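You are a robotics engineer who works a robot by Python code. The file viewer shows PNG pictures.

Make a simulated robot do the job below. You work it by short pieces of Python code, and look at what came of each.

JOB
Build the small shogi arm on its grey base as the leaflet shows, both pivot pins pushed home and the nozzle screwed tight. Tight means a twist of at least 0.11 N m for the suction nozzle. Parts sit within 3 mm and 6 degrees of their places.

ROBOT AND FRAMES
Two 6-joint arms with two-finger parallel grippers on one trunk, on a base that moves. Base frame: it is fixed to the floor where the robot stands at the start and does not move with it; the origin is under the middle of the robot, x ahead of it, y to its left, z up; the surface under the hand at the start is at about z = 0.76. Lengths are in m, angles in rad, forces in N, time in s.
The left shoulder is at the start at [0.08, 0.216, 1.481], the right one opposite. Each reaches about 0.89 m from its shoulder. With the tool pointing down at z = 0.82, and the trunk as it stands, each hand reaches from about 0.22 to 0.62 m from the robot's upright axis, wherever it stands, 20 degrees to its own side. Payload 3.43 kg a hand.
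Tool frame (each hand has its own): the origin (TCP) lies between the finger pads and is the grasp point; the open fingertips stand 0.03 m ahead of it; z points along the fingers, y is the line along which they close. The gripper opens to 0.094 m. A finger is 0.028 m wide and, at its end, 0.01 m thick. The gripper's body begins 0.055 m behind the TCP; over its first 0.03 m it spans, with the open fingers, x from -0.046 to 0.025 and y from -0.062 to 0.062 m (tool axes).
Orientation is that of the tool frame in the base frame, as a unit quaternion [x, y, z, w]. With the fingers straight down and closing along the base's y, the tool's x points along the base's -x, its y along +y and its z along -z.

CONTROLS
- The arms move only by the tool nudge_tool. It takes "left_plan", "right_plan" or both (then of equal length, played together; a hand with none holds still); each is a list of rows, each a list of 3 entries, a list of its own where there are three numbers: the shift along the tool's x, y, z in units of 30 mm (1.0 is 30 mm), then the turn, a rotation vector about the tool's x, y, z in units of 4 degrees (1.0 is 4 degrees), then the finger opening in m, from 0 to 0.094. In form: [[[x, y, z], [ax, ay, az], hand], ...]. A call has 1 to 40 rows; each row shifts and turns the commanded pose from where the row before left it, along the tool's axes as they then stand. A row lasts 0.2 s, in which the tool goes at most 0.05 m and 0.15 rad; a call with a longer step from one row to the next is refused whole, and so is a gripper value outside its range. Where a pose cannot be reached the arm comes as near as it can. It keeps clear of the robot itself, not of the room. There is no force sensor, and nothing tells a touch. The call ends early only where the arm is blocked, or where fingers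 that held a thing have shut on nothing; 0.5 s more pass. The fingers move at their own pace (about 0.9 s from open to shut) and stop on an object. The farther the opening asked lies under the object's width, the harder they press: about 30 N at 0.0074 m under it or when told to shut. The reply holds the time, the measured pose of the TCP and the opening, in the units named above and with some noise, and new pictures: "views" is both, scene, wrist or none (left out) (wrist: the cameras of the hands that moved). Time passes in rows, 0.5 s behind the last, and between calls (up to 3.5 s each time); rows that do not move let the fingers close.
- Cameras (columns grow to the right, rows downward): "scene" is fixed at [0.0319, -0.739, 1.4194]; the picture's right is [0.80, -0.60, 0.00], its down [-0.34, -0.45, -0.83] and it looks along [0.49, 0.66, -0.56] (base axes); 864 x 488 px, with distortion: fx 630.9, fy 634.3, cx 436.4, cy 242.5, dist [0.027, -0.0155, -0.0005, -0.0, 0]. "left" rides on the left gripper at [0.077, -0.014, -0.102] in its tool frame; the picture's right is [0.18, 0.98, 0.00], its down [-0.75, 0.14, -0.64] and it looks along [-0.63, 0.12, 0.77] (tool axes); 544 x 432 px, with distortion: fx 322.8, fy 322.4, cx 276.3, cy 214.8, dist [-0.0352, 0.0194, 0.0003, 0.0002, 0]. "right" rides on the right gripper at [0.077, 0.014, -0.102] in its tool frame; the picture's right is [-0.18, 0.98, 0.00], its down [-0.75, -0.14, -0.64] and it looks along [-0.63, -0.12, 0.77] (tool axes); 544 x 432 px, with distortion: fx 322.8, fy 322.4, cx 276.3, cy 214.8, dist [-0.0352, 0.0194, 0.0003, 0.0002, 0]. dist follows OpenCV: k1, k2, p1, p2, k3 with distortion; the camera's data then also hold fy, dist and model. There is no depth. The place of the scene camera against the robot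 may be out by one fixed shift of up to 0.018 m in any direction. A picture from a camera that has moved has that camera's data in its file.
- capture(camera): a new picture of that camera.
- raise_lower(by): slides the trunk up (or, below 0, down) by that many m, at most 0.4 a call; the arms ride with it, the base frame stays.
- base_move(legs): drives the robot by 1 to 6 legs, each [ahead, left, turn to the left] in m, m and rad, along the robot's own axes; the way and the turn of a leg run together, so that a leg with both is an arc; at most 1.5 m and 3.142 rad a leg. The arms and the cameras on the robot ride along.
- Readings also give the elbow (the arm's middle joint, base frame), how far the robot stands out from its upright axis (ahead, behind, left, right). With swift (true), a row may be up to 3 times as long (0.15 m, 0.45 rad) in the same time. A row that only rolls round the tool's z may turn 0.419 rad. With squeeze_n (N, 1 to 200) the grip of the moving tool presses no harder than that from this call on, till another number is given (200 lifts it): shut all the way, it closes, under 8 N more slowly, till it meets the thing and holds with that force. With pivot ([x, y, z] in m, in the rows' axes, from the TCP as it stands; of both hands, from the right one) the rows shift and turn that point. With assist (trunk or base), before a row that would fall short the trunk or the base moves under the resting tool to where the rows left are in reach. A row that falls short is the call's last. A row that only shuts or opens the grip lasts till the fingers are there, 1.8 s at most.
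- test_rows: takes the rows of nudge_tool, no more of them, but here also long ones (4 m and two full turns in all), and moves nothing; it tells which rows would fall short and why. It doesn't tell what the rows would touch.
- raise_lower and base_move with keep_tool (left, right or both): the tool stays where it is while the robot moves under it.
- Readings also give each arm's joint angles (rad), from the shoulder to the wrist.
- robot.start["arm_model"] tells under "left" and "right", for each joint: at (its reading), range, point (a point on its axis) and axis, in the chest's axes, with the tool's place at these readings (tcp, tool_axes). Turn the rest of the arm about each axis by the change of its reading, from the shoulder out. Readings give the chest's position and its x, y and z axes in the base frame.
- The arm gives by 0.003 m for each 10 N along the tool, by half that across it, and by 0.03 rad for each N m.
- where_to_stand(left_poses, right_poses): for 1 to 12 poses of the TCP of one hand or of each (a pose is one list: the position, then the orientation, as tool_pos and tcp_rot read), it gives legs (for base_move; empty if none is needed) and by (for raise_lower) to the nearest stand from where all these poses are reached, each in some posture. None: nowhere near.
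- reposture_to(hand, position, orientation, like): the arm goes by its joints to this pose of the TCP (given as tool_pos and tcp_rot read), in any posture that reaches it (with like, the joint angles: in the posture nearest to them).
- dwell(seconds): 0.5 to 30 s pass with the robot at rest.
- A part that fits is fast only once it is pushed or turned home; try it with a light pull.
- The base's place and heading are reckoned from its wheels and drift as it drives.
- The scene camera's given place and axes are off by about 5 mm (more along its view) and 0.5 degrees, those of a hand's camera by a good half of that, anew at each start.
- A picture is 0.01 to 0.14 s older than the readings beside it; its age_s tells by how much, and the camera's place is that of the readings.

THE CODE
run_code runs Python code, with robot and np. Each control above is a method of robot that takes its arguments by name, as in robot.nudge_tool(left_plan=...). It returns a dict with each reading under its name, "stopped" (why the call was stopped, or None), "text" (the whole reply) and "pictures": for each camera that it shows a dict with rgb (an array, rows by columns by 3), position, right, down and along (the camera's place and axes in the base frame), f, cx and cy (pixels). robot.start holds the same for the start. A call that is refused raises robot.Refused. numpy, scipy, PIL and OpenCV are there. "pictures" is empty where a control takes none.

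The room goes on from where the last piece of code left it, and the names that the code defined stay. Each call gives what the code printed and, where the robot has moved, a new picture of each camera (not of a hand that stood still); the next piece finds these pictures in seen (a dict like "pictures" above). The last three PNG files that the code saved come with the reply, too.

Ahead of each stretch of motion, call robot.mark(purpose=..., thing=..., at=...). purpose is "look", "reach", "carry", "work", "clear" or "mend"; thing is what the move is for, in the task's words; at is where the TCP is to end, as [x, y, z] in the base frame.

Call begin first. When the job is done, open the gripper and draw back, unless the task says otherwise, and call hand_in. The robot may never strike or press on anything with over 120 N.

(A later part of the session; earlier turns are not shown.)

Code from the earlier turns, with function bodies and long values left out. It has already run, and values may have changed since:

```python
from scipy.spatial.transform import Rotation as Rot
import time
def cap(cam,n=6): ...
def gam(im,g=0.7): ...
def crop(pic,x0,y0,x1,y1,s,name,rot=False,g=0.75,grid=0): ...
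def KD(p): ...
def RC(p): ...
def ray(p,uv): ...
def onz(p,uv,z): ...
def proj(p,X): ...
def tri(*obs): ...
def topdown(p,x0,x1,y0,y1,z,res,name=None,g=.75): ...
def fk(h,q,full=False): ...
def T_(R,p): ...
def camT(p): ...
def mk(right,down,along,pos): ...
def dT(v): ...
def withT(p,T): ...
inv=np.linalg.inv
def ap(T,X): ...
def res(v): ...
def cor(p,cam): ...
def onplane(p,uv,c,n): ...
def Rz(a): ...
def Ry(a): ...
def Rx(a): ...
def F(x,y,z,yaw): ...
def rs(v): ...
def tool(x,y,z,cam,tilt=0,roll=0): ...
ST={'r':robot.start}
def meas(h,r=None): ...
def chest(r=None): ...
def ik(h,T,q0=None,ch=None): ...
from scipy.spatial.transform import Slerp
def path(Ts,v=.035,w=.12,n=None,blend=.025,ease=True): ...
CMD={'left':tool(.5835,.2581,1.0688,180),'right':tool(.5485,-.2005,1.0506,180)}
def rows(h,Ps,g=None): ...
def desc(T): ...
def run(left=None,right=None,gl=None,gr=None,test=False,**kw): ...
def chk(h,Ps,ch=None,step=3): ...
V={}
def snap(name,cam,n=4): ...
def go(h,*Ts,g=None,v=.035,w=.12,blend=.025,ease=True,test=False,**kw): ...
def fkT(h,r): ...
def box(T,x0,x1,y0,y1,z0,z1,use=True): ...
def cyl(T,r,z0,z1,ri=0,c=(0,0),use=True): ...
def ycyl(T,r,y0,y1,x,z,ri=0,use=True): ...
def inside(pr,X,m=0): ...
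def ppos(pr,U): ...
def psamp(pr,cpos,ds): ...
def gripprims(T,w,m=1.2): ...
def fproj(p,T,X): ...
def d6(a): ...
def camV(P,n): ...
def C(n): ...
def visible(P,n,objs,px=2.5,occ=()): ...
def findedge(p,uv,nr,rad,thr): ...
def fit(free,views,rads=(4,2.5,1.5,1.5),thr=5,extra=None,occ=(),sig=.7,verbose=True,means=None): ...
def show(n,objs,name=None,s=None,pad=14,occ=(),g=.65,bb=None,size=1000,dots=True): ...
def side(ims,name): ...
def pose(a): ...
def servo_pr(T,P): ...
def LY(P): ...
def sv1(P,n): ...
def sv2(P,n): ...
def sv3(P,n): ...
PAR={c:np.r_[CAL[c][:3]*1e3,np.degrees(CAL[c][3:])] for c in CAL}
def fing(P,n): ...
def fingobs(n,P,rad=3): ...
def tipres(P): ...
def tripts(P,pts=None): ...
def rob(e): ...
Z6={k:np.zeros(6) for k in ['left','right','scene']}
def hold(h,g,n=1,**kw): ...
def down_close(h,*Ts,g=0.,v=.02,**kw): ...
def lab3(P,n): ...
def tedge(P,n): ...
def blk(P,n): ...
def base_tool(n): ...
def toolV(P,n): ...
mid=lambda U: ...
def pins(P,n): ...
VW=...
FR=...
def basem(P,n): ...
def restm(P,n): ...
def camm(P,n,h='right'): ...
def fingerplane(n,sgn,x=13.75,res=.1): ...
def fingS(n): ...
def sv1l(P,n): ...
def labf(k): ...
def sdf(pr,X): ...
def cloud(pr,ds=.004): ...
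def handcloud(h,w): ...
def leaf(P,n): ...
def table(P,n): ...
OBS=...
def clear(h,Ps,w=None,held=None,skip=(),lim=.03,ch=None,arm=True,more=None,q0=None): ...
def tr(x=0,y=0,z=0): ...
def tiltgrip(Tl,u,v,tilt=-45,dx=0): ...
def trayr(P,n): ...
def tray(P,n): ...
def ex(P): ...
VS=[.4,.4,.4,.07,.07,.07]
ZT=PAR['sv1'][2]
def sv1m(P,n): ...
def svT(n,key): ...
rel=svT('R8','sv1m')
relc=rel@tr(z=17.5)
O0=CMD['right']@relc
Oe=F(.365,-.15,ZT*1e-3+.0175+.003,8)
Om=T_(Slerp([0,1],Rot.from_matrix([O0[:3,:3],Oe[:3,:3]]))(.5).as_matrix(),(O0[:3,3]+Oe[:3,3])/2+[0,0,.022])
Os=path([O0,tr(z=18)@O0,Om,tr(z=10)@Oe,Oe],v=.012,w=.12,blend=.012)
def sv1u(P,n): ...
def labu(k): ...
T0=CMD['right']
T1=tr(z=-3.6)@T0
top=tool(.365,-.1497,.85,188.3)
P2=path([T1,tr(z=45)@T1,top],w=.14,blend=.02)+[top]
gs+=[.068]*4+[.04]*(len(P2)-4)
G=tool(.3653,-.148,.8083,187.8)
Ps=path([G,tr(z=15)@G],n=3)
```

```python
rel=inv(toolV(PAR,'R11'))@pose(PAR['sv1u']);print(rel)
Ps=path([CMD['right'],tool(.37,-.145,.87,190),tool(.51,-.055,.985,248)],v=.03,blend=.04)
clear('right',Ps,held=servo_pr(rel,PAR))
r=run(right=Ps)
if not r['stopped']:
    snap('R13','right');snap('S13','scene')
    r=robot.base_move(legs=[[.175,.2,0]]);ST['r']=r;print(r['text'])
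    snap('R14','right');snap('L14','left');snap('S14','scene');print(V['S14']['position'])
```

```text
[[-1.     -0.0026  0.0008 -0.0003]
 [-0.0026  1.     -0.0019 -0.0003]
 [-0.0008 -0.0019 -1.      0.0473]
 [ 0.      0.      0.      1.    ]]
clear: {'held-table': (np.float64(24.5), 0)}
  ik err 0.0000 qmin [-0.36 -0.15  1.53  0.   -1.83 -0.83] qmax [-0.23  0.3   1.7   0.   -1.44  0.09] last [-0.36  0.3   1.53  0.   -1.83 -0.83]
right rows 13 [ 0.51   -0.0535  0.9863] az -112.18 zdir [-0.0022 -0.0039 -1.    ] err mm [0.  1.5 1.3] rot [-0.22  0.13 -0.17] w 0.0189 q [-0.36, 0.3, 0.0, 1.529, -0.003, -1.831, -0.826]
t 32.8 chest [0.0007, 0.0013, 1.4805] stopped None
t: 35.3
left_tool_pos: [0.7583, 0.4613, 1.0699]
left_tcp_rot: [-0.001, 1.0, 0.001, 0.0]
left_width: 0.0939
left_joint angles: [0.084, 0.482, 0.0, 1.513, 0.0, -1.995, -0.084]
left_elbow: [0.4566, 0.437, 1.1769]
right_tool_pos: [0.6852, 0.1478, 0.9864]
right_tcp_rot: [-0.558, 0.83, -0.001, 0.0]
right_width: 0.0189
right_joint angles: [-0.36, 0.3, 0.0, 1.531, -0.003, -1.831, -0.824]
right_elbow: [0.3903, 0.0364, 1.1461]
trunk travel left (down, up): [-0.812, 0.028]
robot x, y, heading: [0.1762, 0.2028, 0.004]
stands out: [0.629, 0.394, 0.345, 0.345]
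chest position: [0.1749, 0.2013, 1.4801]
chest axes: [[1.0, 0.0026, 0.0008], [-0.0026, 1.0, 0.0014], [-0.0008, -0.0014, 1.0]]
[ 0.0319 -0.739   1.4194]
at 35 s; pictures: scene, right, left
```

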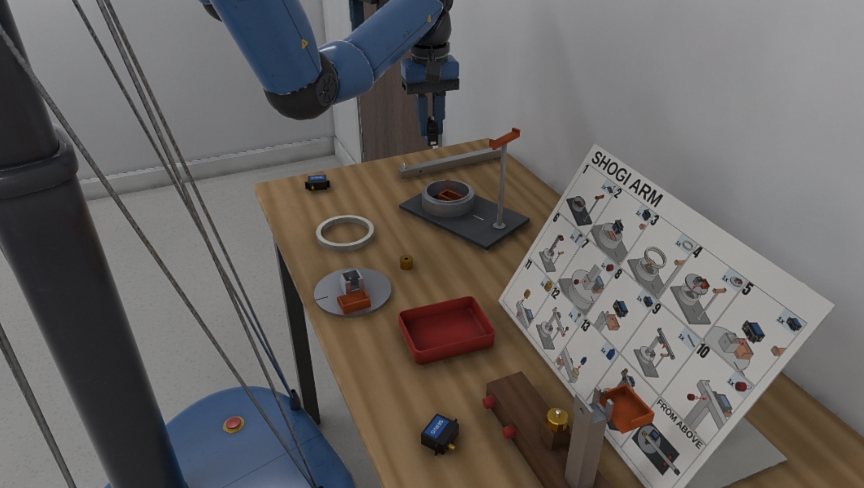

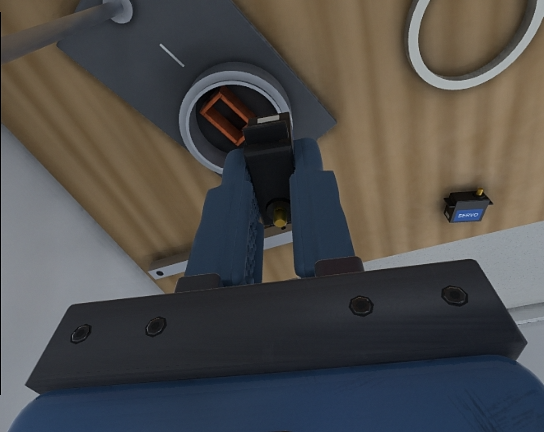

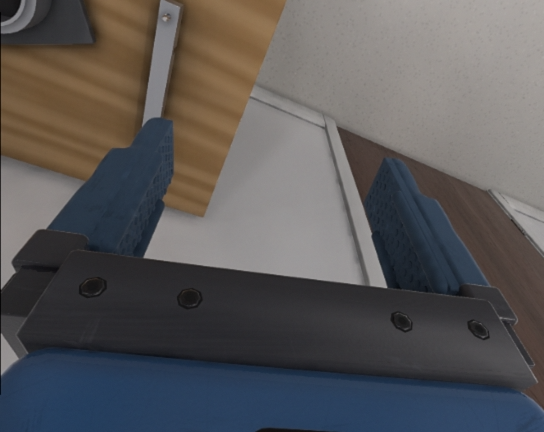

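```python
def trunk(by,keep=None):
    c0=chest();r=robot.raise_lower(by=by,**({'keep_tool':keep} if keep else {}));ST['r']=r
    for h in CMD:
        if keep not in (h,'both'): CMD[h]=tr(z=(chest()[2,3]-c0[2,3])*1e3)@CMD[h]
    print('t',r['t'],'chest',r['chest position'],r['chest axes'],'stopped',r['stopped']);return r
r=trunk(-.075)
snap('R15','right');snap('L15','left');snap('S15','scene')
for n,p in V.items():
    if p['cam']=='scene' or int(n[1:])<=13: p['odo']='odo1'
PAR['odo1']=np.zeros(6)
for n in ['R13','R14','R15','L14','L15']: PAR['v'+n]=np.zeros(6);print(n,desc(base_tool(n)))
PAR['A']=np.array([744,167,768,-79.4]);PAR['bd']=np.array([-75,160,70,8,53,43,46,33,38.]);PAR['rs']=np.array([135,5,11,4,184,190,8,35,4,199.])
for n in ['R14','R15']: show(n,[basem,restm,sv2],n+'.png',size=1500)
show('R13',[basem,restm,sv2],'a.png',bb=(0,0,544,300),s=2)
```

```text
t 36.8 chest [0.177, 0.2032, 1.4054] [[1.0, 0.0028, -0.0004], [-0.0028, 1.0, -0.0001], [0.0004, 0.0001, 1.0]] stopped None
R13 [ 0.5094 -0.0546  0.9853] az -112.15 zdir [-0.0017 -0.0044 -1.    ]
R14 [0.6841 0.1476 0.9861] az -112.11 zdir [ 0.0005 -0.0023 -1.    ]
R15 [0.6859 0.149  0.9114] az -112.16 zdir [ 0.0006 -0.0039 -1.    ]
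L14 [0.758  0.4611 1.0695] az -179.88 zdir [-0.      0.0016 -1.    ]
L15 [0.7593 0.4626 0.9943] az -179.83 zdir [-0.0006 -0.0004 -1.    ]
at 37 s; pictures: scene, right, left, R14.png, R15.png, a.png
```

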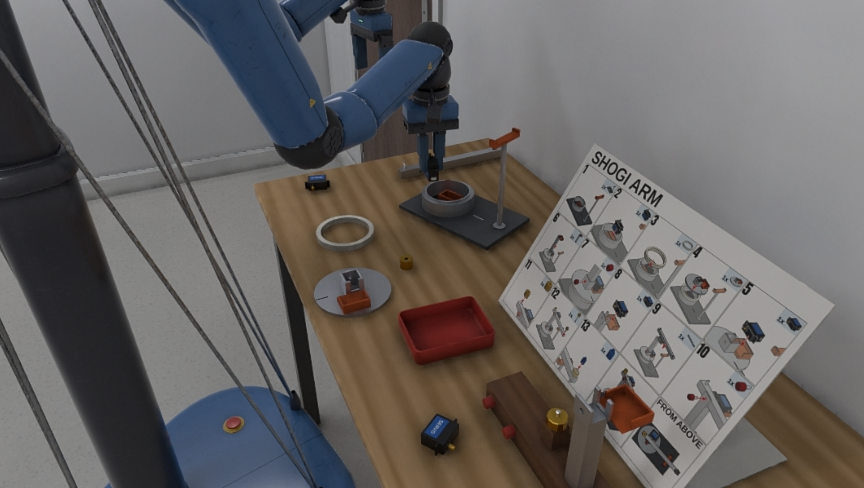

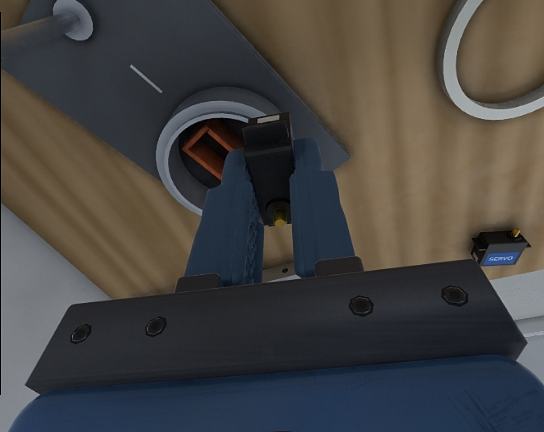

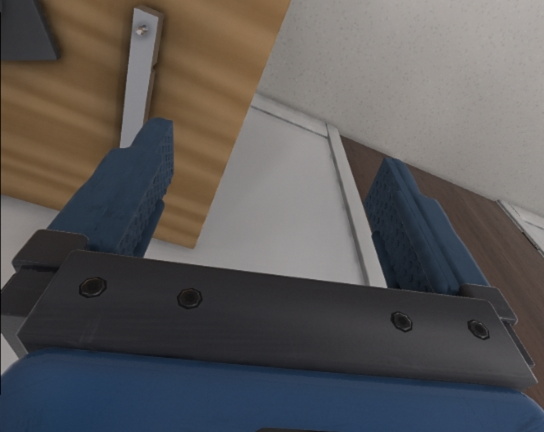

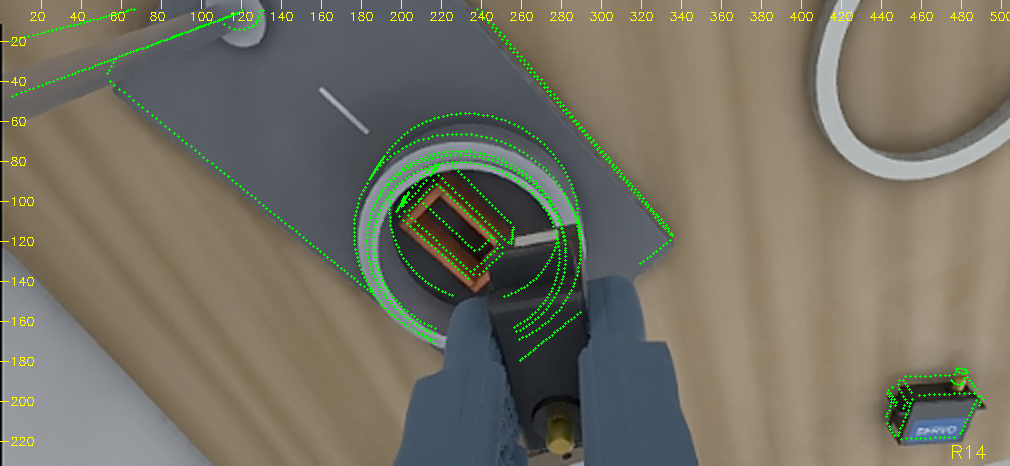

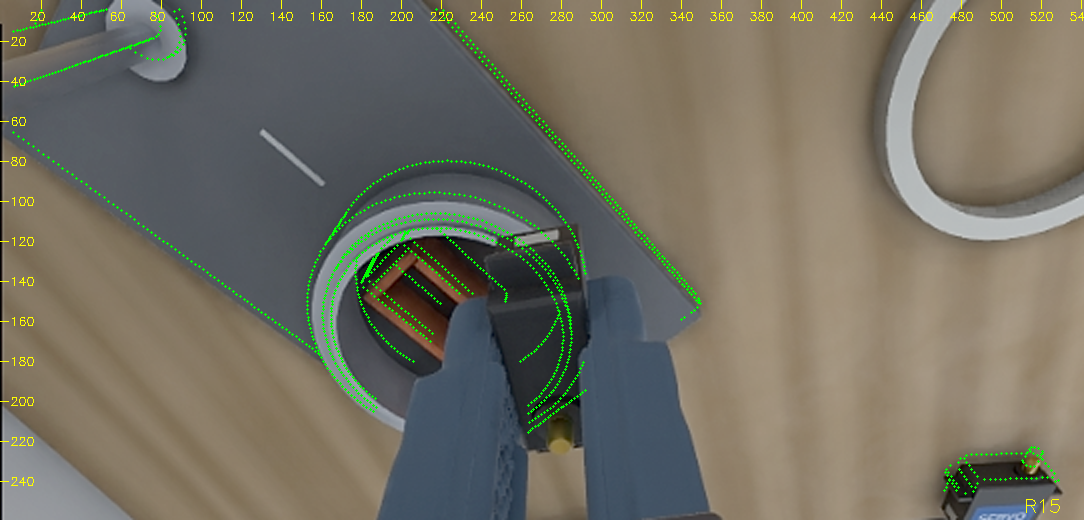

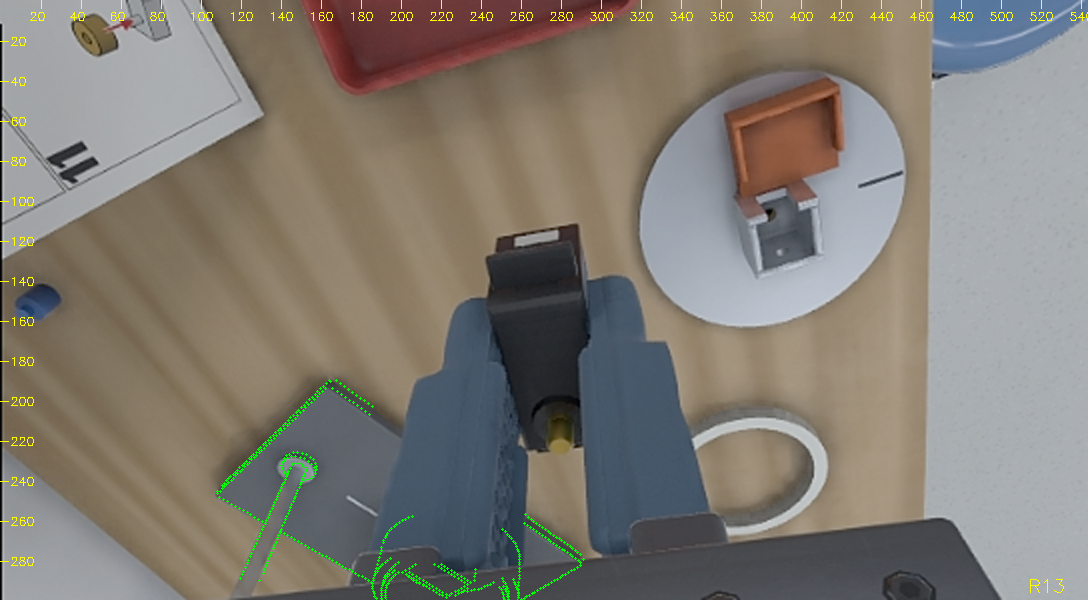

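```python
HELD={n:(lambda P,n,rel=rel:servo_pr(toolV(P,n)@rel,dict(P,svd=P['svd']+[1.5,2.5,1,1.5,2.5,0,0,0,0]))) for n in ['R13','R14','R15']}
def heldocc(P,n): return HELD[n](P,n) if n in HELD else []
def markm(P,n):
    a=P['mk'];return [box(pose(P['A']),a[0],a[1],-a[2],a[2],0,.01,use=lambda U:U[:,2]==1)]
def ringm(P,n):
    a=P['rgd'];return [cyl(pose(P['ring']),a[0],0,a[2],a[1])]
def fore_pr(T,P):
    x0,x1,hw,h,px,ph,tx,pr=P['fad']
    return [box(T,x0,x1,-hw,hw,0,h),cyl(T,2.5,h,h+ph,c=(px,0)),ycyl(T,pr,-hw-.03,-hw-.02,0,h/2,use=lambda U:U[:,2]==0),ycyl(T,pr,hw+.02,hw+.03,0,h/2,use=False)]
def fore(P,n): return fore_pr(pose(P['fa']),P)
PAR['mk']=np.array([68,95,1.]);PAR['odo1']=np.array([1,5,0,0,0,0.]);PAR['A'][:2]+=[1,5];PAR['ring']=np.array([521,209,ZT,0]);PAR['rgd']=np.array([54,46,10.]);PAR['sv2']=np.array([573.5,421,ZT,-30])
l2=labf('sv2')
fit({'A':[5,5,2,2],'odo1':[5,5,0,0,0,.5],'bd':2,'pk':[1,1,1,1,2],'mk':[3,3,.3],'rs':2,'ring':[5,5,0,0],'rgd':3,'sv2':[5,5,0,3]},
 {'R13':[basem,restm,ringm,markm],'R14':[basem,restm,ringm,markm,sv2,l2],'R15':[basem,restm,ringm,markm,sv2,l2],'S14':[basem,restm,ringm,sv2,l2]},occ=[heldocc],rads=(5,3,2,1.5))
show('R14',[basem,restm,markm],'a.png',size=1500,occ=[heldocc])
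print(tri((C('R14'),np.array((160,273.5))),(C('S14'),np.array((493,149)))),onz(C('L15'),[(135,8),(159,16)],.779),onz(C('R14'),[(148,272),(157,280)],.779),onz(C('S14'),(401,178),.7603),onz(C('S14'),(420,171),.7695))
crop(V['L15'],100,0,200,160,7,'b.png',grid=10);crop(V['R14'],135,225,305,295,9,'c.png',grid=10)
```

```text
{'R13': (352, 0.24), 'R14': (1035, 0.24), 'R15': (875, 0.23), 'S14': (839, 0.24)}
  A [745.31 171.47 770.35 -79.27] +- [0.09 0.1  0.22 0.04]
  odo1 [2.78 3.06 0.   0.   0.   0.23] +- [0.21 0.58 0.05]
  bd [-74.28 159.08  69.78   8.26  53.95  43.82  43.71  29.26  33.08] +- [0.31 0.19 0.08 0.23 0.07 0.07 0.07 0.15 0.14]
  pk [ 9.88 41.16 21.11  3.64 24.04] +- [0.2  0.39 0.16 0.1  0.16]
  mk [67.99 94.99  0.26] +- [3.   3.   0.12]
  rs [134.8    5.    11.86   5.89 185.15 185.62  11.68  33.28   1.8  196.6 ] +- [0.13 0.04 0.08 0.23 0.56 0.39 0.43 0.87 1.17 0.45]
  ring [522.9  207.93 760.32   0.  ] +- [0.11 0.18]
  rgd [52.05 47.24  9.97] +- [0.1  0.13 0.25]
  sv2 [573.4  420.52 760.32 -27.61] +- [0.12 0.15 0.39]
(array([0.985 , 0.3009, 0.7779]), [array([ 0.7, -0.5]), array([ 0.4, -0.3])]) [[0.7407 0.3368 0.779 ]
 [0.743  0.3565 0.779 ]] [[0.9981 0.2883 0.779 ]
 [1.0005 0.3088 0.779 ]] [0.7424 0.3398 0.7603] [0.7865 0.3269 0.7695]
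at 37 s; pictures: a.png, b.png, c.png
```

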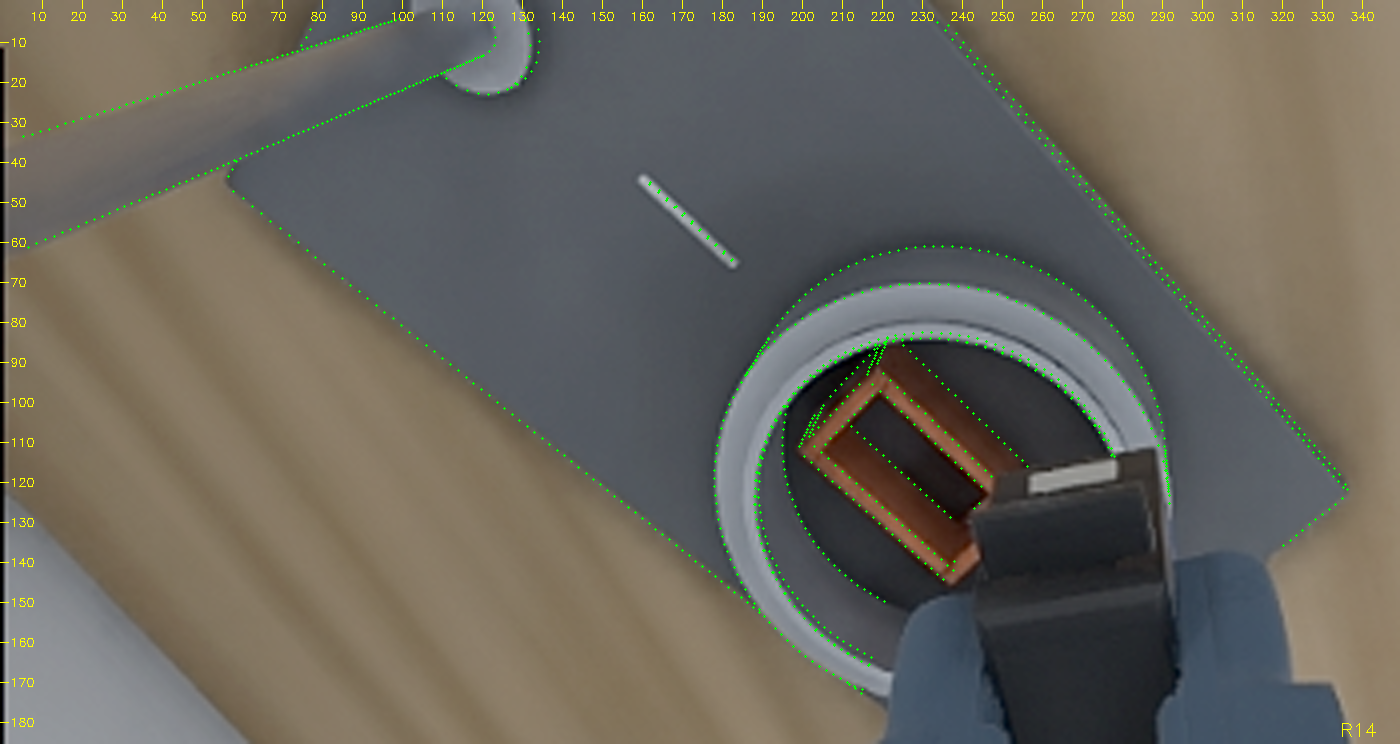

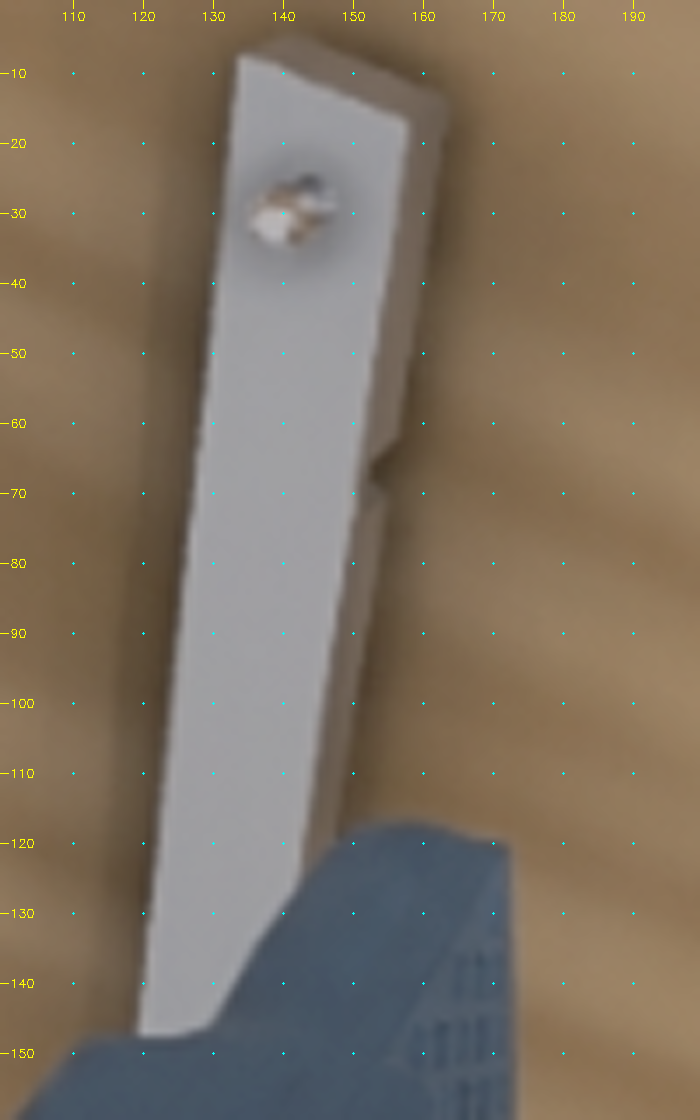

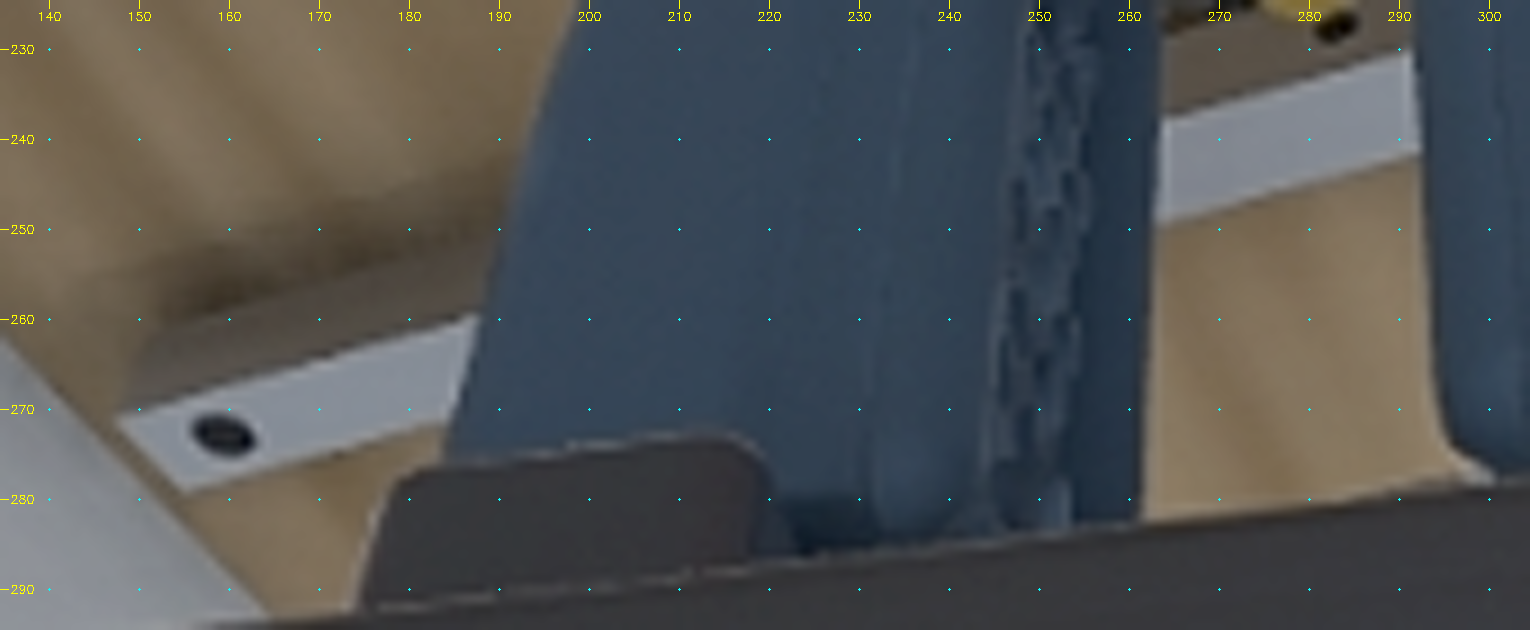

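```python
def fore_pr(T,P):
    x0,x1,hw,h,px,ph,tx,pr,tr_=P['fad']
    return [box(T,x0,x1,-hw,hw,0,h),cyl(T,2.5,h,h+ph,c=(px,0)),ycyl(T,pr,-hw-.03,-hw-.02,0,h/2,use=lambda U:U[:,2]==0),cyl(T,tr_,h,h+.03,c=(tx,0),use=lambda U:U[:,2]==1)]
PAR['fad']=np.array([-47,215,10,18,-33,10,200,3,5.]);PAR['fa']=np.array([788.5,337.5,ZT,-10.6])
def xf(k,D):
    T=D@pose(PAR[k][:4]);PAR[k][:3]=T[:3,3]*1e3;PAR[k][3]=np.degrees(np.arctan2(T[1,0],T[0,0]))
D=d6(PAR['odo1'])
for k in ['sv1','sv1l','sv3','blk','tray']: xf(k,D)
PAR['te']+= [3.6+.9,.23]
PAR['bd']=np.array([-74.5,159.5,70,8,54,44,46.5,30,34.]);PAR['A'][2]=769.3;PAR['mk']=np.array([70,95,1.]);PAR['rs']=np.array([135,5,12,4,184,190,8,35,4,198.]);PAR['rgd']=np.array([55,47,10.])
fit({'fa':[3,3,0,1],'fad':[3,3,1,1,2,2,3,.5,.5],'ring':[3,3,0,0],'rgd':1,'mk':[0,0,.2]},{'R13':[ringm],'R14':[fore,ringm,markm],'R15':[fore,ringm,markm],'S14':[fore,ringm],'L0':[fore,ringm],'L14':[fore],'L15':[fore]},occ=[heldocc,restm],rads=(3,2,1.5))
for k in ['R4','R5']: VW[k]=[o for o in VW[k] if o is not tray]
for k in list(VW): VW[k]=[o for o in VW[k] if o.__name__!='tray']
VW2={'R13':[basem,restm,ringm,markm],'R14':[basem,restm,ringm,markm,sv2,l2,fore],'R15':[basem,restm,ringm,markm,sv2,l2,fore],'S14':[basem,restm,ringm,sv2,l2,fore],'L0':[basem,restm,fore,ringm,sv2,l2],'L14':[basem,fore],'L15':[basem,fore]}
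def ex2(P): return np.r_[tipres(P),rob(tripts(P)[1]/.4),[(P[k][2]-P['sv1'][2])/.05 for k in ['sv3','blk','sv1l']],[(P[k][2]-P['sv1'][2])/.3 for k in ['sv2','ring','fa']],(P['A'][2]-P['bd'][3]-P['sv1'][2])/.3]
FR2={k:v for k,v in FR.items() if k not in('tray','trd')};FR2.update({'A':[5,5,2,2],'odo1':[5,5,0,0,0,.5],'bd':[1,1,1,.5,.5,.3,.3,1,1],'pk':[.3,.5,.5,.5,1],'rs':[1,.3,.3,.3,1,1,.5,1,.5,1],'ring':[5,5,1,0],'rgd':.5,'sv2':[5,5,1,3],'fa':[3,3,1,1],'fad':[3,3,1,1,2,2,3,.5,.5]})
t0=time.time()
fit(dict(FR2,**{'v'+n:VS for n in list(VW)+list(VW2) if n[0]!='S'}),dict(VW,**VW2),extra=ex2,means=Z6,rads=(2,1.5,1.2),occ=[heldocc,restm]);print(time.time()-t0)
show('R15',[basem,ringm,markm],'a.png',size=1600,occ=[heldocc]);show('L0',VW2['L0'],'b.png',size=1600)
```

```text
{'R13': (144, 0.07), 'R14': (229, 0.31), 'R15': (177, 0.41), 'S14': (345, 0.16), 'L0': (254, 0.37), 'L14': (133, 0.16), 'L15': (131, 0.19)}
  fa [789.22 336.33 760.32 -11.06] +- [0.34 0.08 0.05]
  fad [-48.09 214.24  10.04  18.82 -33.35   9.76 199.2    3.16   4.83] +- [0.38 0.68 0.05 0.13 0.4  0.61 0.64 0.25 0.31]
  ring [523.11 211.42 760.32   0.  ] +- [0.06 0.12]
  rgd [55.61 46.68 11.64] +- [0.06 0.07 0.14]
  mk [70.   95.    0.29] +- [0.1]
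{'R0': (54, 0.1), 'R1': (479, 0.13), 'R2': (561, 0.19), 'R3': (407, 0.14), 'S0': (354, 0.12), 'R4': (639, 0.17), 'R5': (531, 0.17), 'S4': (82, 0.18), 'R13': (393, 0.13), 'R14': (1164, 0.11), 'R15': (985, 0.14), 'S14': (979, 0.14), 'L0': (968, 0.15), 'L14': (226, 0.11), 'L15': (166, 0.08)}
  sv1 [ 357.27 -203.23  760.57   -7.45] +- [0.64 0.58 0.37 0.15]
  sv3 [ 373.96 -289.81  760.55   21.4 ] +- [0.72 0.59 0.37 0.12]
  svd [39.77 18.94 35.   53.34 18.86 25.17 27.41 10.02 10.05] +- [0.07 0.06 0.07 0.1  0.15 0.05 0.09 0.09 0.12]
  right [-0.17 -3.74 -1.94 -0.21  0.22 -0.14] +- [0.14 0.17 0.38 0.04 0.05 0.04]
  left [-0.24 -1.66  0.45 -0.03  0.02 -0.1 ] +- [0.23 0.27 0.37 0.09 0.08 0.05]
  scene [ -0.4  -18.4   -0.78   0.53   0.4    0.44] +- [0.92 0.74 0.91 0.04 0.05 0.04]
  fd [13.75 29.91  0.8 ] +- [0.08 0.18 0.09]
  te [300.49 -12.42] +- [0.72 0.09]
  pind [19.99 74.72 20.84  7.62 12.57  1.09] +- [0.17 0.21 0.26 0.08 0.2  0.28]
  blk [ 463.48 -277.24  760.56  -12.68] +- [0.7  0.53 0.37 0.09]
  blkd [ 55.02 209.09  35.38] +- [0.15 0.42 0.13]
  lab [-15.95  16.05  -4.05  13.98] +- [0.06 0.07 0.06 0.06]
  sv1l [ 397.38 -184.26  760.59 -163.41] +- [0.62 0.54 0.37 0.14]
  A [745.48 172.   770.06 -79.24] +- [0.32 0.32 0.39 0.07]
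  odo1 [1.32 3.71 0.   0.   0.   0.15] +- [0.51 0.85 0.06]
  bd [-74.84 159.53  69.79   8.75  53.95  43.8   46.79  28.62  32.86] +- [0.15 0.17 0.08 0.17 0.06 0.06 0.06 0.13 0.13]
  pk [ 9.97 40.93 21.1   3.69 23.91] +- [0.1  0.22 0.14 0.09 0.14]
  rs [135.02   4.94  11.96   4.88 183.   189.44   7.97  35.19   3.81 197.44] +- [0.13 0.03 0.07 0.17 0.5  0.45 0.37 0.73 0.48 0.56]
  ring [522.83 212.58 760.24   0.  ] +- [0.35 0.37 0.39]
  rgd [56.03 47.29 11.42] +- [0.08 0.08 0.15]
  sv2 [573.51 421.32 760.41 -27.65] +- [0.43 0.42 0.41 0.29]
  fa [789.99 337.74 760.58 -11.04] +- [0.53 0.34 0.39 0.07]
  fad [-47.85 214.84  10.11  18.15 -33.06  10.05 199.94   3.14   4.82] +- [0.44 0.72 0.05 0.22 0.45 0.65 0.67 0.25 0.3 ]
  vR0 [ 0.4  -0.12 -0.6   0.01  0.03  0.07] +- [0.32 0.33 0.3  0.05 0.05 0.05]
  vR1 [ 0.    0.26  0.29 -0.    0.07  0.01] +- [0.26 0.25 0.25 0.05 0.05 0.04]
  vR2 [-0.35 -0.23 -0.11  0.03  0.   -0.03] +- [0.23 0.22 0.22 0.05 0.06 0.04]
  vR3 [-0.43 -0.34 -0.18  0.02 -0.03  0.  ] +- [0.23 0.23 0.23 0.05 0.06 0.05]
  vR4 [-0.07  0.47 -0.35  0.01 -0.03 -0.06] +- [0.25 0.23 0.23 0.05 0.05 0.04]
  vR5 [-0.42  0.13  0.25  0.   -0.06 -0.04] +- [0.26 0.25 0.22 0.06 0.06 0.05]
  vR13 [ 0.11  0.06 -0.12  0.01 -0.02  0.05] +- [0.32 0.34 0.29 0.05 0.05 0.05]
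  vR14 [ 0.11 -0.15  0.27 -0.02 -0.04  0.02] +- [0.27 0.29 0.21 0.04 0.04 0.05]
  vR15 [-0.22  0.01  0.43 -0.06 -0.03 -0.06] +- [0.27 0.28 0.19 0.04 0.05 0.05]
  vL0 [ 0.11  0.05  0.02 -0.03  0.01  0.03] +- [0.34 0.35 0.3  0.06 0.06 0.06]
  vL14 [ 0.11 -0.08 -0.05  0.    0.02  0.02] +- [0.35 0.34 0.36 0.05 0.06 0.06]
  vL15 [-0.01 -0.01  0.03 -0.01 -0.01  0.01] +- [0.34 0.33 0.37 0.05 0.06 0.06]
70.71940660476685
at 37 s; pictures: a.png, b.png
```

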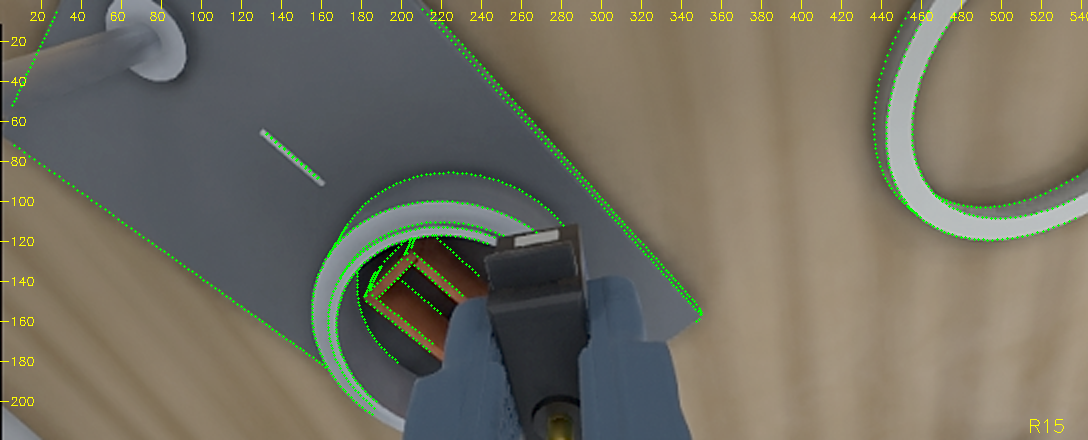

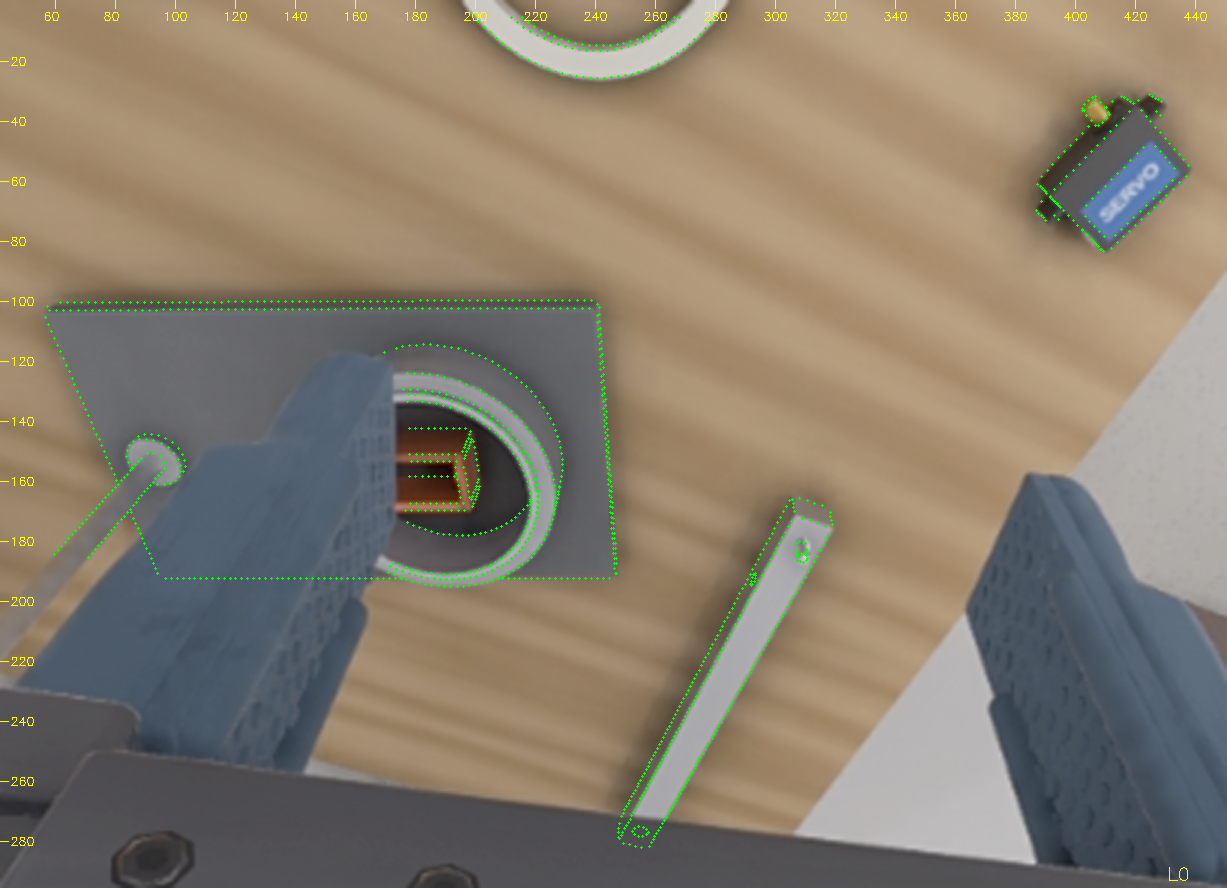

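```python
ZT=PAR['sv1'][2]
def TA(): return pose(PAR['A'])
CMD['right']=toolV(PAR,'R15').copy();CMD['left']=toolV(PAR,'L15').copy()
OBS['ring']=ringm;OBS['fore']=fore
OBS['tt']=lambda P,n:[cyl(F(.438,.045,.76,0),66,0,8),cyl(F(.438,.045,.76,0),22,0,40),cyl(F(.42,.01,.76,0),32,0,30)]
REL={};PAR['h']=np.zeros(6)
REL['right']=T_(np.diag([-1.,1,-1]),[0,0,.047])
def inhand(P,n): return toolV(P,n)@REL[V[n]['cam']]@d6(P['h'])
def svh(P,n): return servo_pr(inhand(P,n),P)
tgt=TA()@F(.01,0,0,180)
Tpre=tgt@tr(z=29)@inv(REL['right'])
Ps=path([CMD['right'],tr(z=35)@Tpre,Tpre],v=.025,blend=.02);Ps+=[Tpre]*2
clear('right',Ps,w=.019,held=servo_pr(REL['right'],PAR));clear('right',[tr(z=-22)@Tpre],w=.03)
run(right=Ps)
snap('R16','right');snap('S16','scene');PAR['vR16']=np.zeros(6);print(desc(base_tool('R16')),desc(Tpre))
show('R16',[basem,svh,markm],'a.png',bb=(170,40,380,240),s=6)
```

```text
clear: {'held-base': (np.float64(5.1), 8), 'cam-rest': (np.float64(12.2), 8), 'fing-base': (np.float64(18.2), 8)}
  ik err 0.0000 qmin [-0.36  0.31  1.02 -0.   -1.82 -1.42] qmax [-0.34  0.5   1.51  0.   -1.52 -0.86] last [-0.34  0.5   1.02  0.   -1.52 -1.42]
clear: {'fing-base': (np.float64(0.8), 0), 'cam-rest': (np.float64(16.2), 0)}
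  ik err 0.0000 qmin [-0.34  0.51  0.92  0.   -1.44 -1.42] qmax [-0.34  0.51  0.92  0.   -1.44 -1.42] last [-0.34  0.51  0.92  0.   -1.44 -1.42]
right rows 11 [0.7477 0.1633 0.8453] az -79.45 zdir [-0.0028 -0.0003 -1.    ] err mm [ 0.4  1.1 -0.8] rot [-0.02  0.16 -0.21] w 0.0189 q [-0.34, 0.499, 0.0, 1.016, 0.0, -1.517, -1.412]
t 39.0 chest [0.1768, 0.2032, 1.4054] stopped None
[0.7471 0.1628 0.8455] az -79.45 zdir [-0.0017 -0.0008 -1.    ] [0.7473 0.1622 0.8461] az -79.24 zdir [ 0.  0. -1.]
at 39 s; pictures: scene, right, a.png
```

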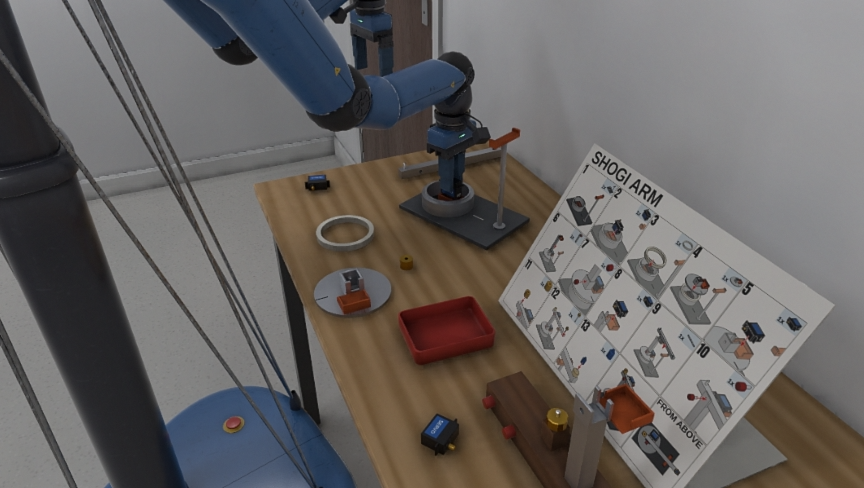

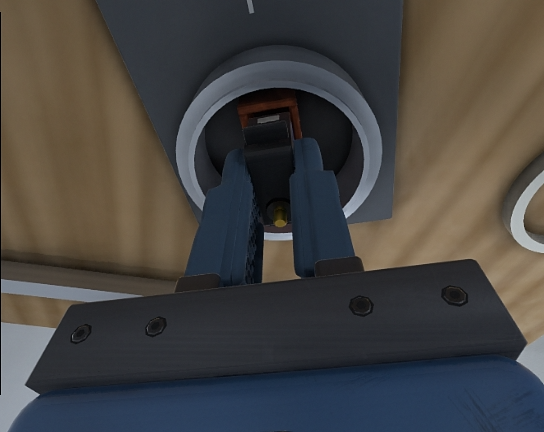

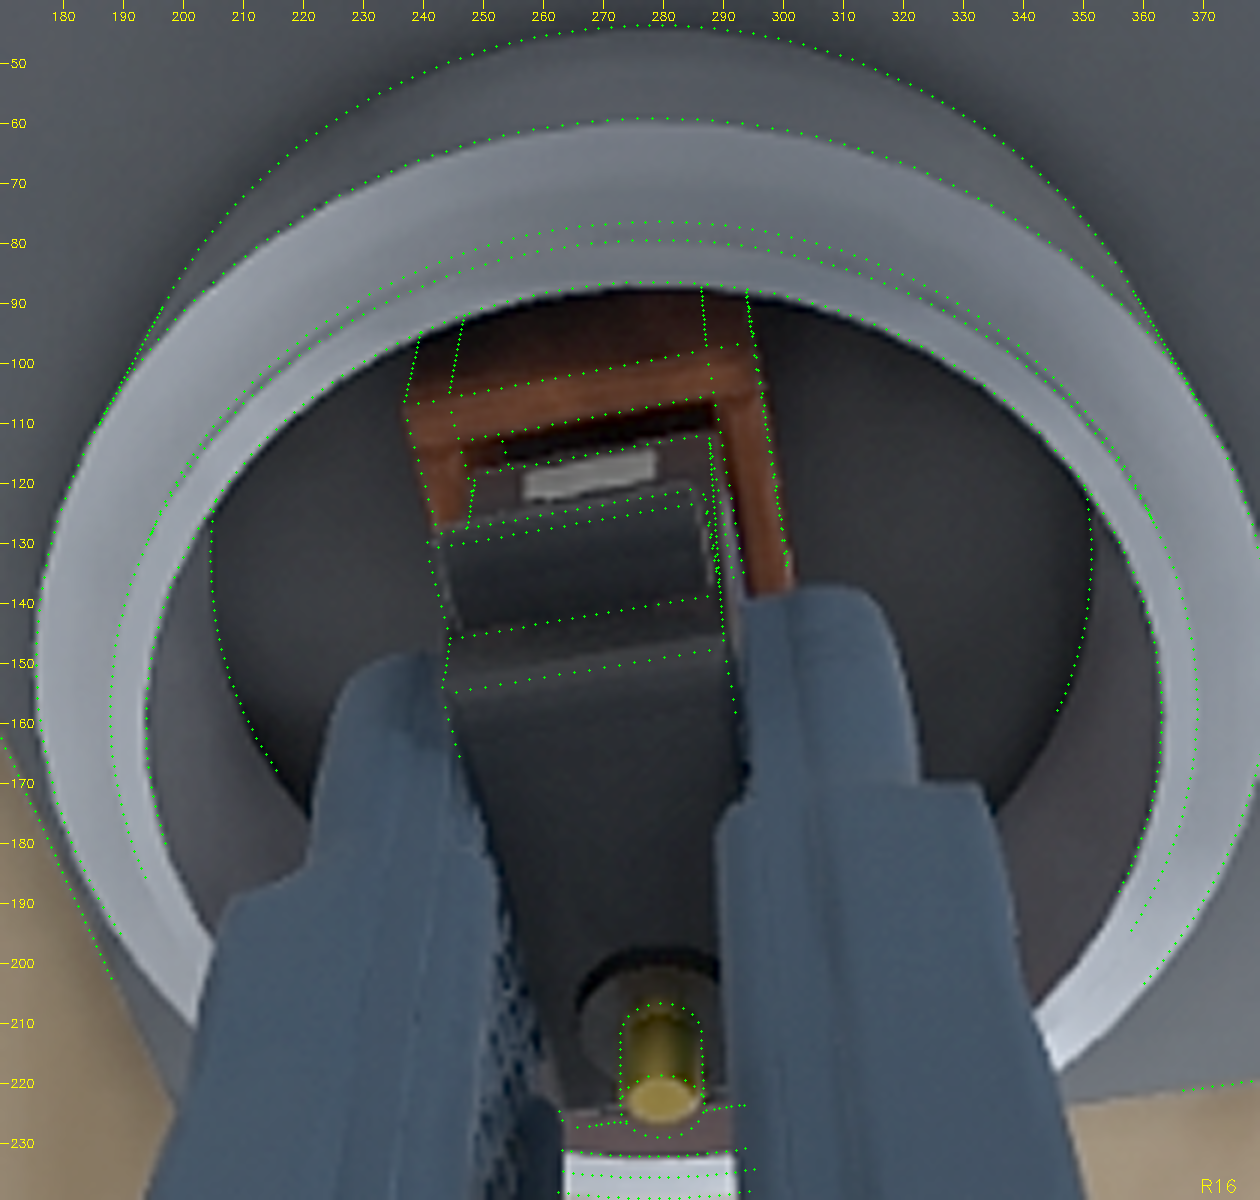

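```python
def off(n,Tobj,Tt):
    D=inv(Tt)@Tobj;print('offset in target frame mm',(D[:3,3]*1e3).round(2),'deg',Rot.from_matrix(D[:3,:3]).as_rotvec(degrees=True).round(2));return D
PAR['svd'][1]=19.4
fit({'h':[1,.3,.6,.1,.3,.1]},{n:[svh] for n in ['R11','R12','R13']},rads=(2.5,1.5,1.2))
fit({'vR16':[.8,.8,.8,.07,.07,.07]},{'R16':[basem,ringm,fore,markm]},occ=[svh],rads=(2.5,1.5,1.2))
off('R16',inhand(PAR,'R16'),tgt);print(desc(toolV(PAR,'R16')))
side([show('R13',[svh],bb=(225,90,315,235),s=8),show('R16',[basem,svh],bb=(225,90,315,235),s=8)],'a.png')
```

```text
{'R11': (153, 0.25), 'R12': (156, 0.25), 'R13': (154, 0.29)}
  h [-0.71  0.19  0.62  0.06  0.41 -0.09] +- [0.1  0.05 0.19 0.07 0.12 0.08]
{'R16': (1134, 0.18)}
  vR16 [ 0.6  -0.13  0.29 -0.04 -0.17 -0.08] +- [0.08 0.06 0.06 0.02 0.03 0.02]
offset in target frame mm [-0.2   0.41 28.74] deg [ 0.2   0.27 -0.22]
[0.7472 0.1625 0.8452] az -79.37 zdir [-0.0029  0.002  -1.    ]
at 39 s; pictures: a.png
```

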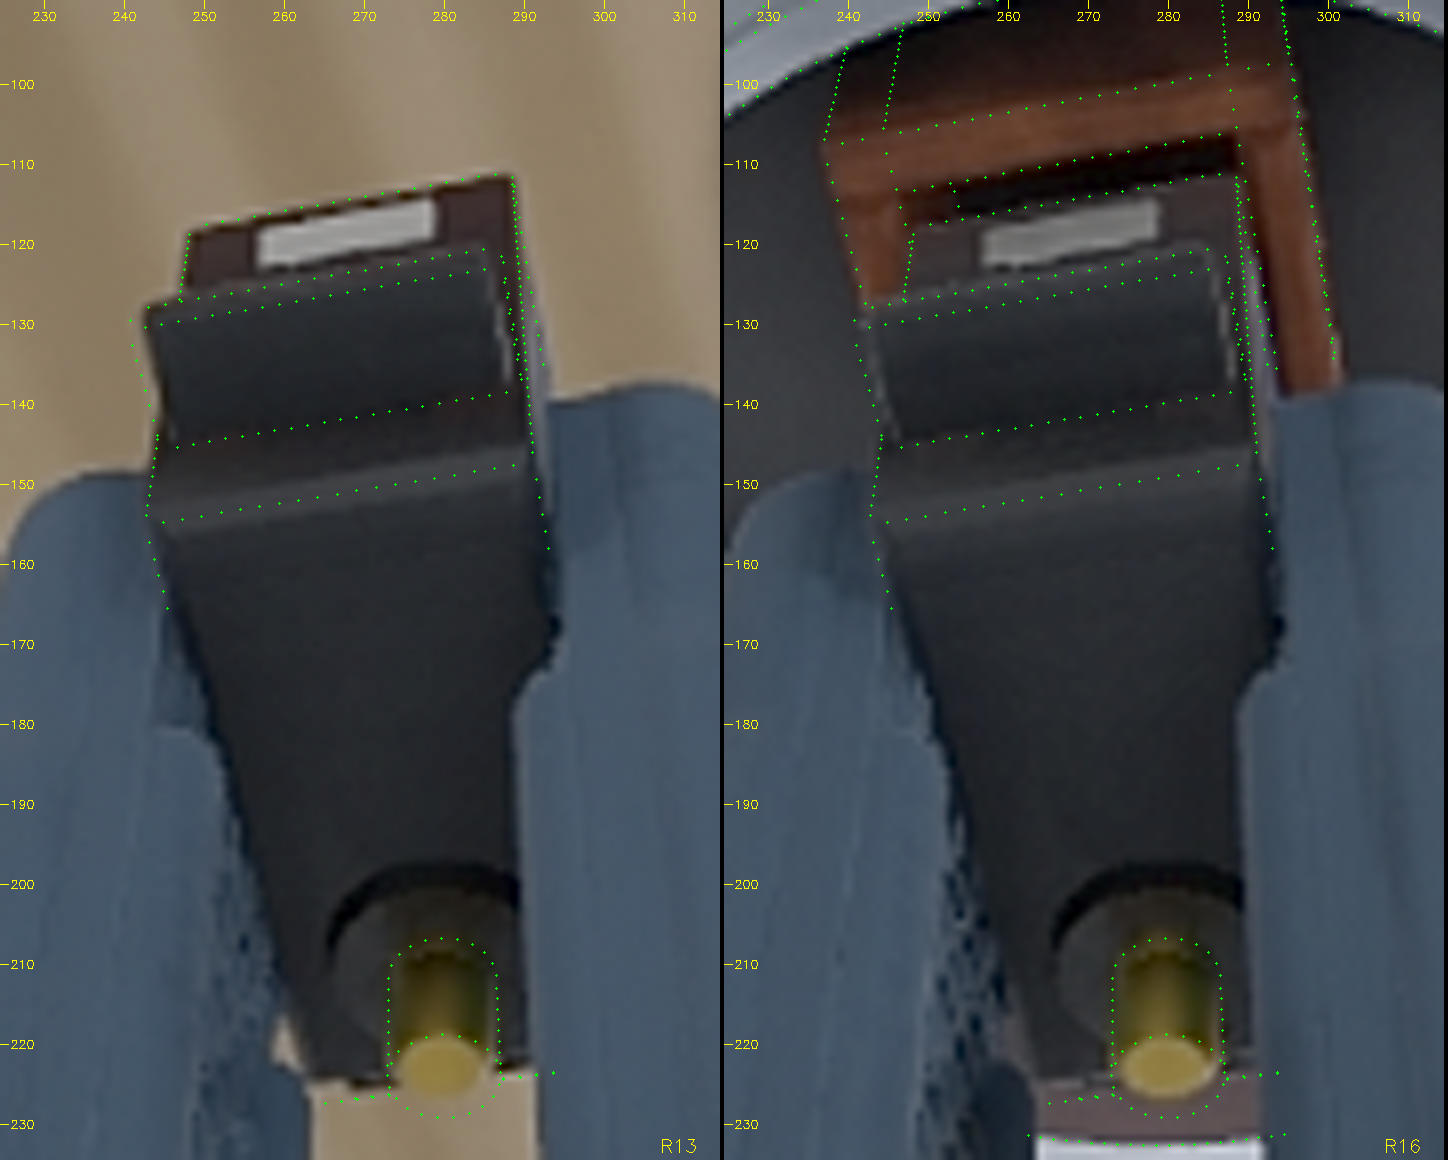

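```python
def resync(h,n,k=1.):
    """take the fitted tool pose of view n as the present commanded pose"""
    T=toolV(PAR,n);Cm=CMD[h];CMD[h]=T_(Slerp([0,1],Rot.from_matrix([Cm[:3,:3],T[:3,:3]]))(k*.7).as_matrix(),Cm[:3,3]+k*(T[:3,3]-Cm[:3,3]))
def est(h):
    return T_(meas(h)[:3,:3],(meas(h)[:3,3]+fkT(h,ST['r'])[:3,3])/2)
def err(h): return ((est(h)[:3,3]-CMD[h][:3,3])*1e3).round(1)
def goal(h,Tobj): return Tobj@inv(REL[h]@d6(PAR['h']))
resync('right','R16')
PAR['h'][3:]=0;PAR['h'][0]=-.55
g1=goal('right',tgt@tr(z=27));g2=goal('right',tgt@tr(z=19))
run(right=[g1]+path([g1,g2],n=3,ease=False));e=err('right');print(e)
if e[2]<2:
    g3=goal('right',tgt@tr(z=8));run(right=path([g2,g3],n=3,ease=False));print(err('right'))
snap('R17','right');PAR['vR17']=np.zeros(6)
fit({'vR17':[.8,.8,.8,.07,.07,.07]},{'R17':[basem,ringm,fore,markm]},occ=[svh],rads=(2.5,1.5,1.2))
off('R17',inhand(PAR,'R17'),tgt)
show('R17',[basem,svh],'a.png',bb=(205,90,335,235),s=8)
```

```text
right rows 4 [0.7487 0.1624 0.8356] az -79.45 zdir [-0.0028 -0.0003 -1.    ] err mm [ 1.3 -0.4  0.2] rot [-0.02  0.16 -0.21] w 0.0189 q [-0.339, 0.51, 0.0, 0.967, 0.0, -1.478, -1.414]
t 40.1 chest [0.1768, 0.2031, 1.4054] stopped None
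[ 1.2 -0.3  0.2]
right rows 3 [0.7483 0.1631 0.8252] az -79.45 zdir [ 0. -0. -1.] err mm [0.9 0.3 0.8] rot [ 0.    0.   -0.21] w 0.0189 q [-0.339, 0.52, 0.0, 0.918, 0.0, -1.438, -1.412]
t 41.1 chest [0.1754, 0.2035, 1.4046] stopped None
[0.7 0.3 0.9]
{'R17': (1011, 0.19)}
  vR17 [ 0.14  0.39 -0.31  0.05 -0.03 -0.03] +- [0.08 0.07 0.05 0.03 0.04 0.04]
offset in target frame mm [-0.11  0.22  8.75] deg [-0.06 -0.01 -0.23]
at 41 s; pictures: scene, right, a.png
```

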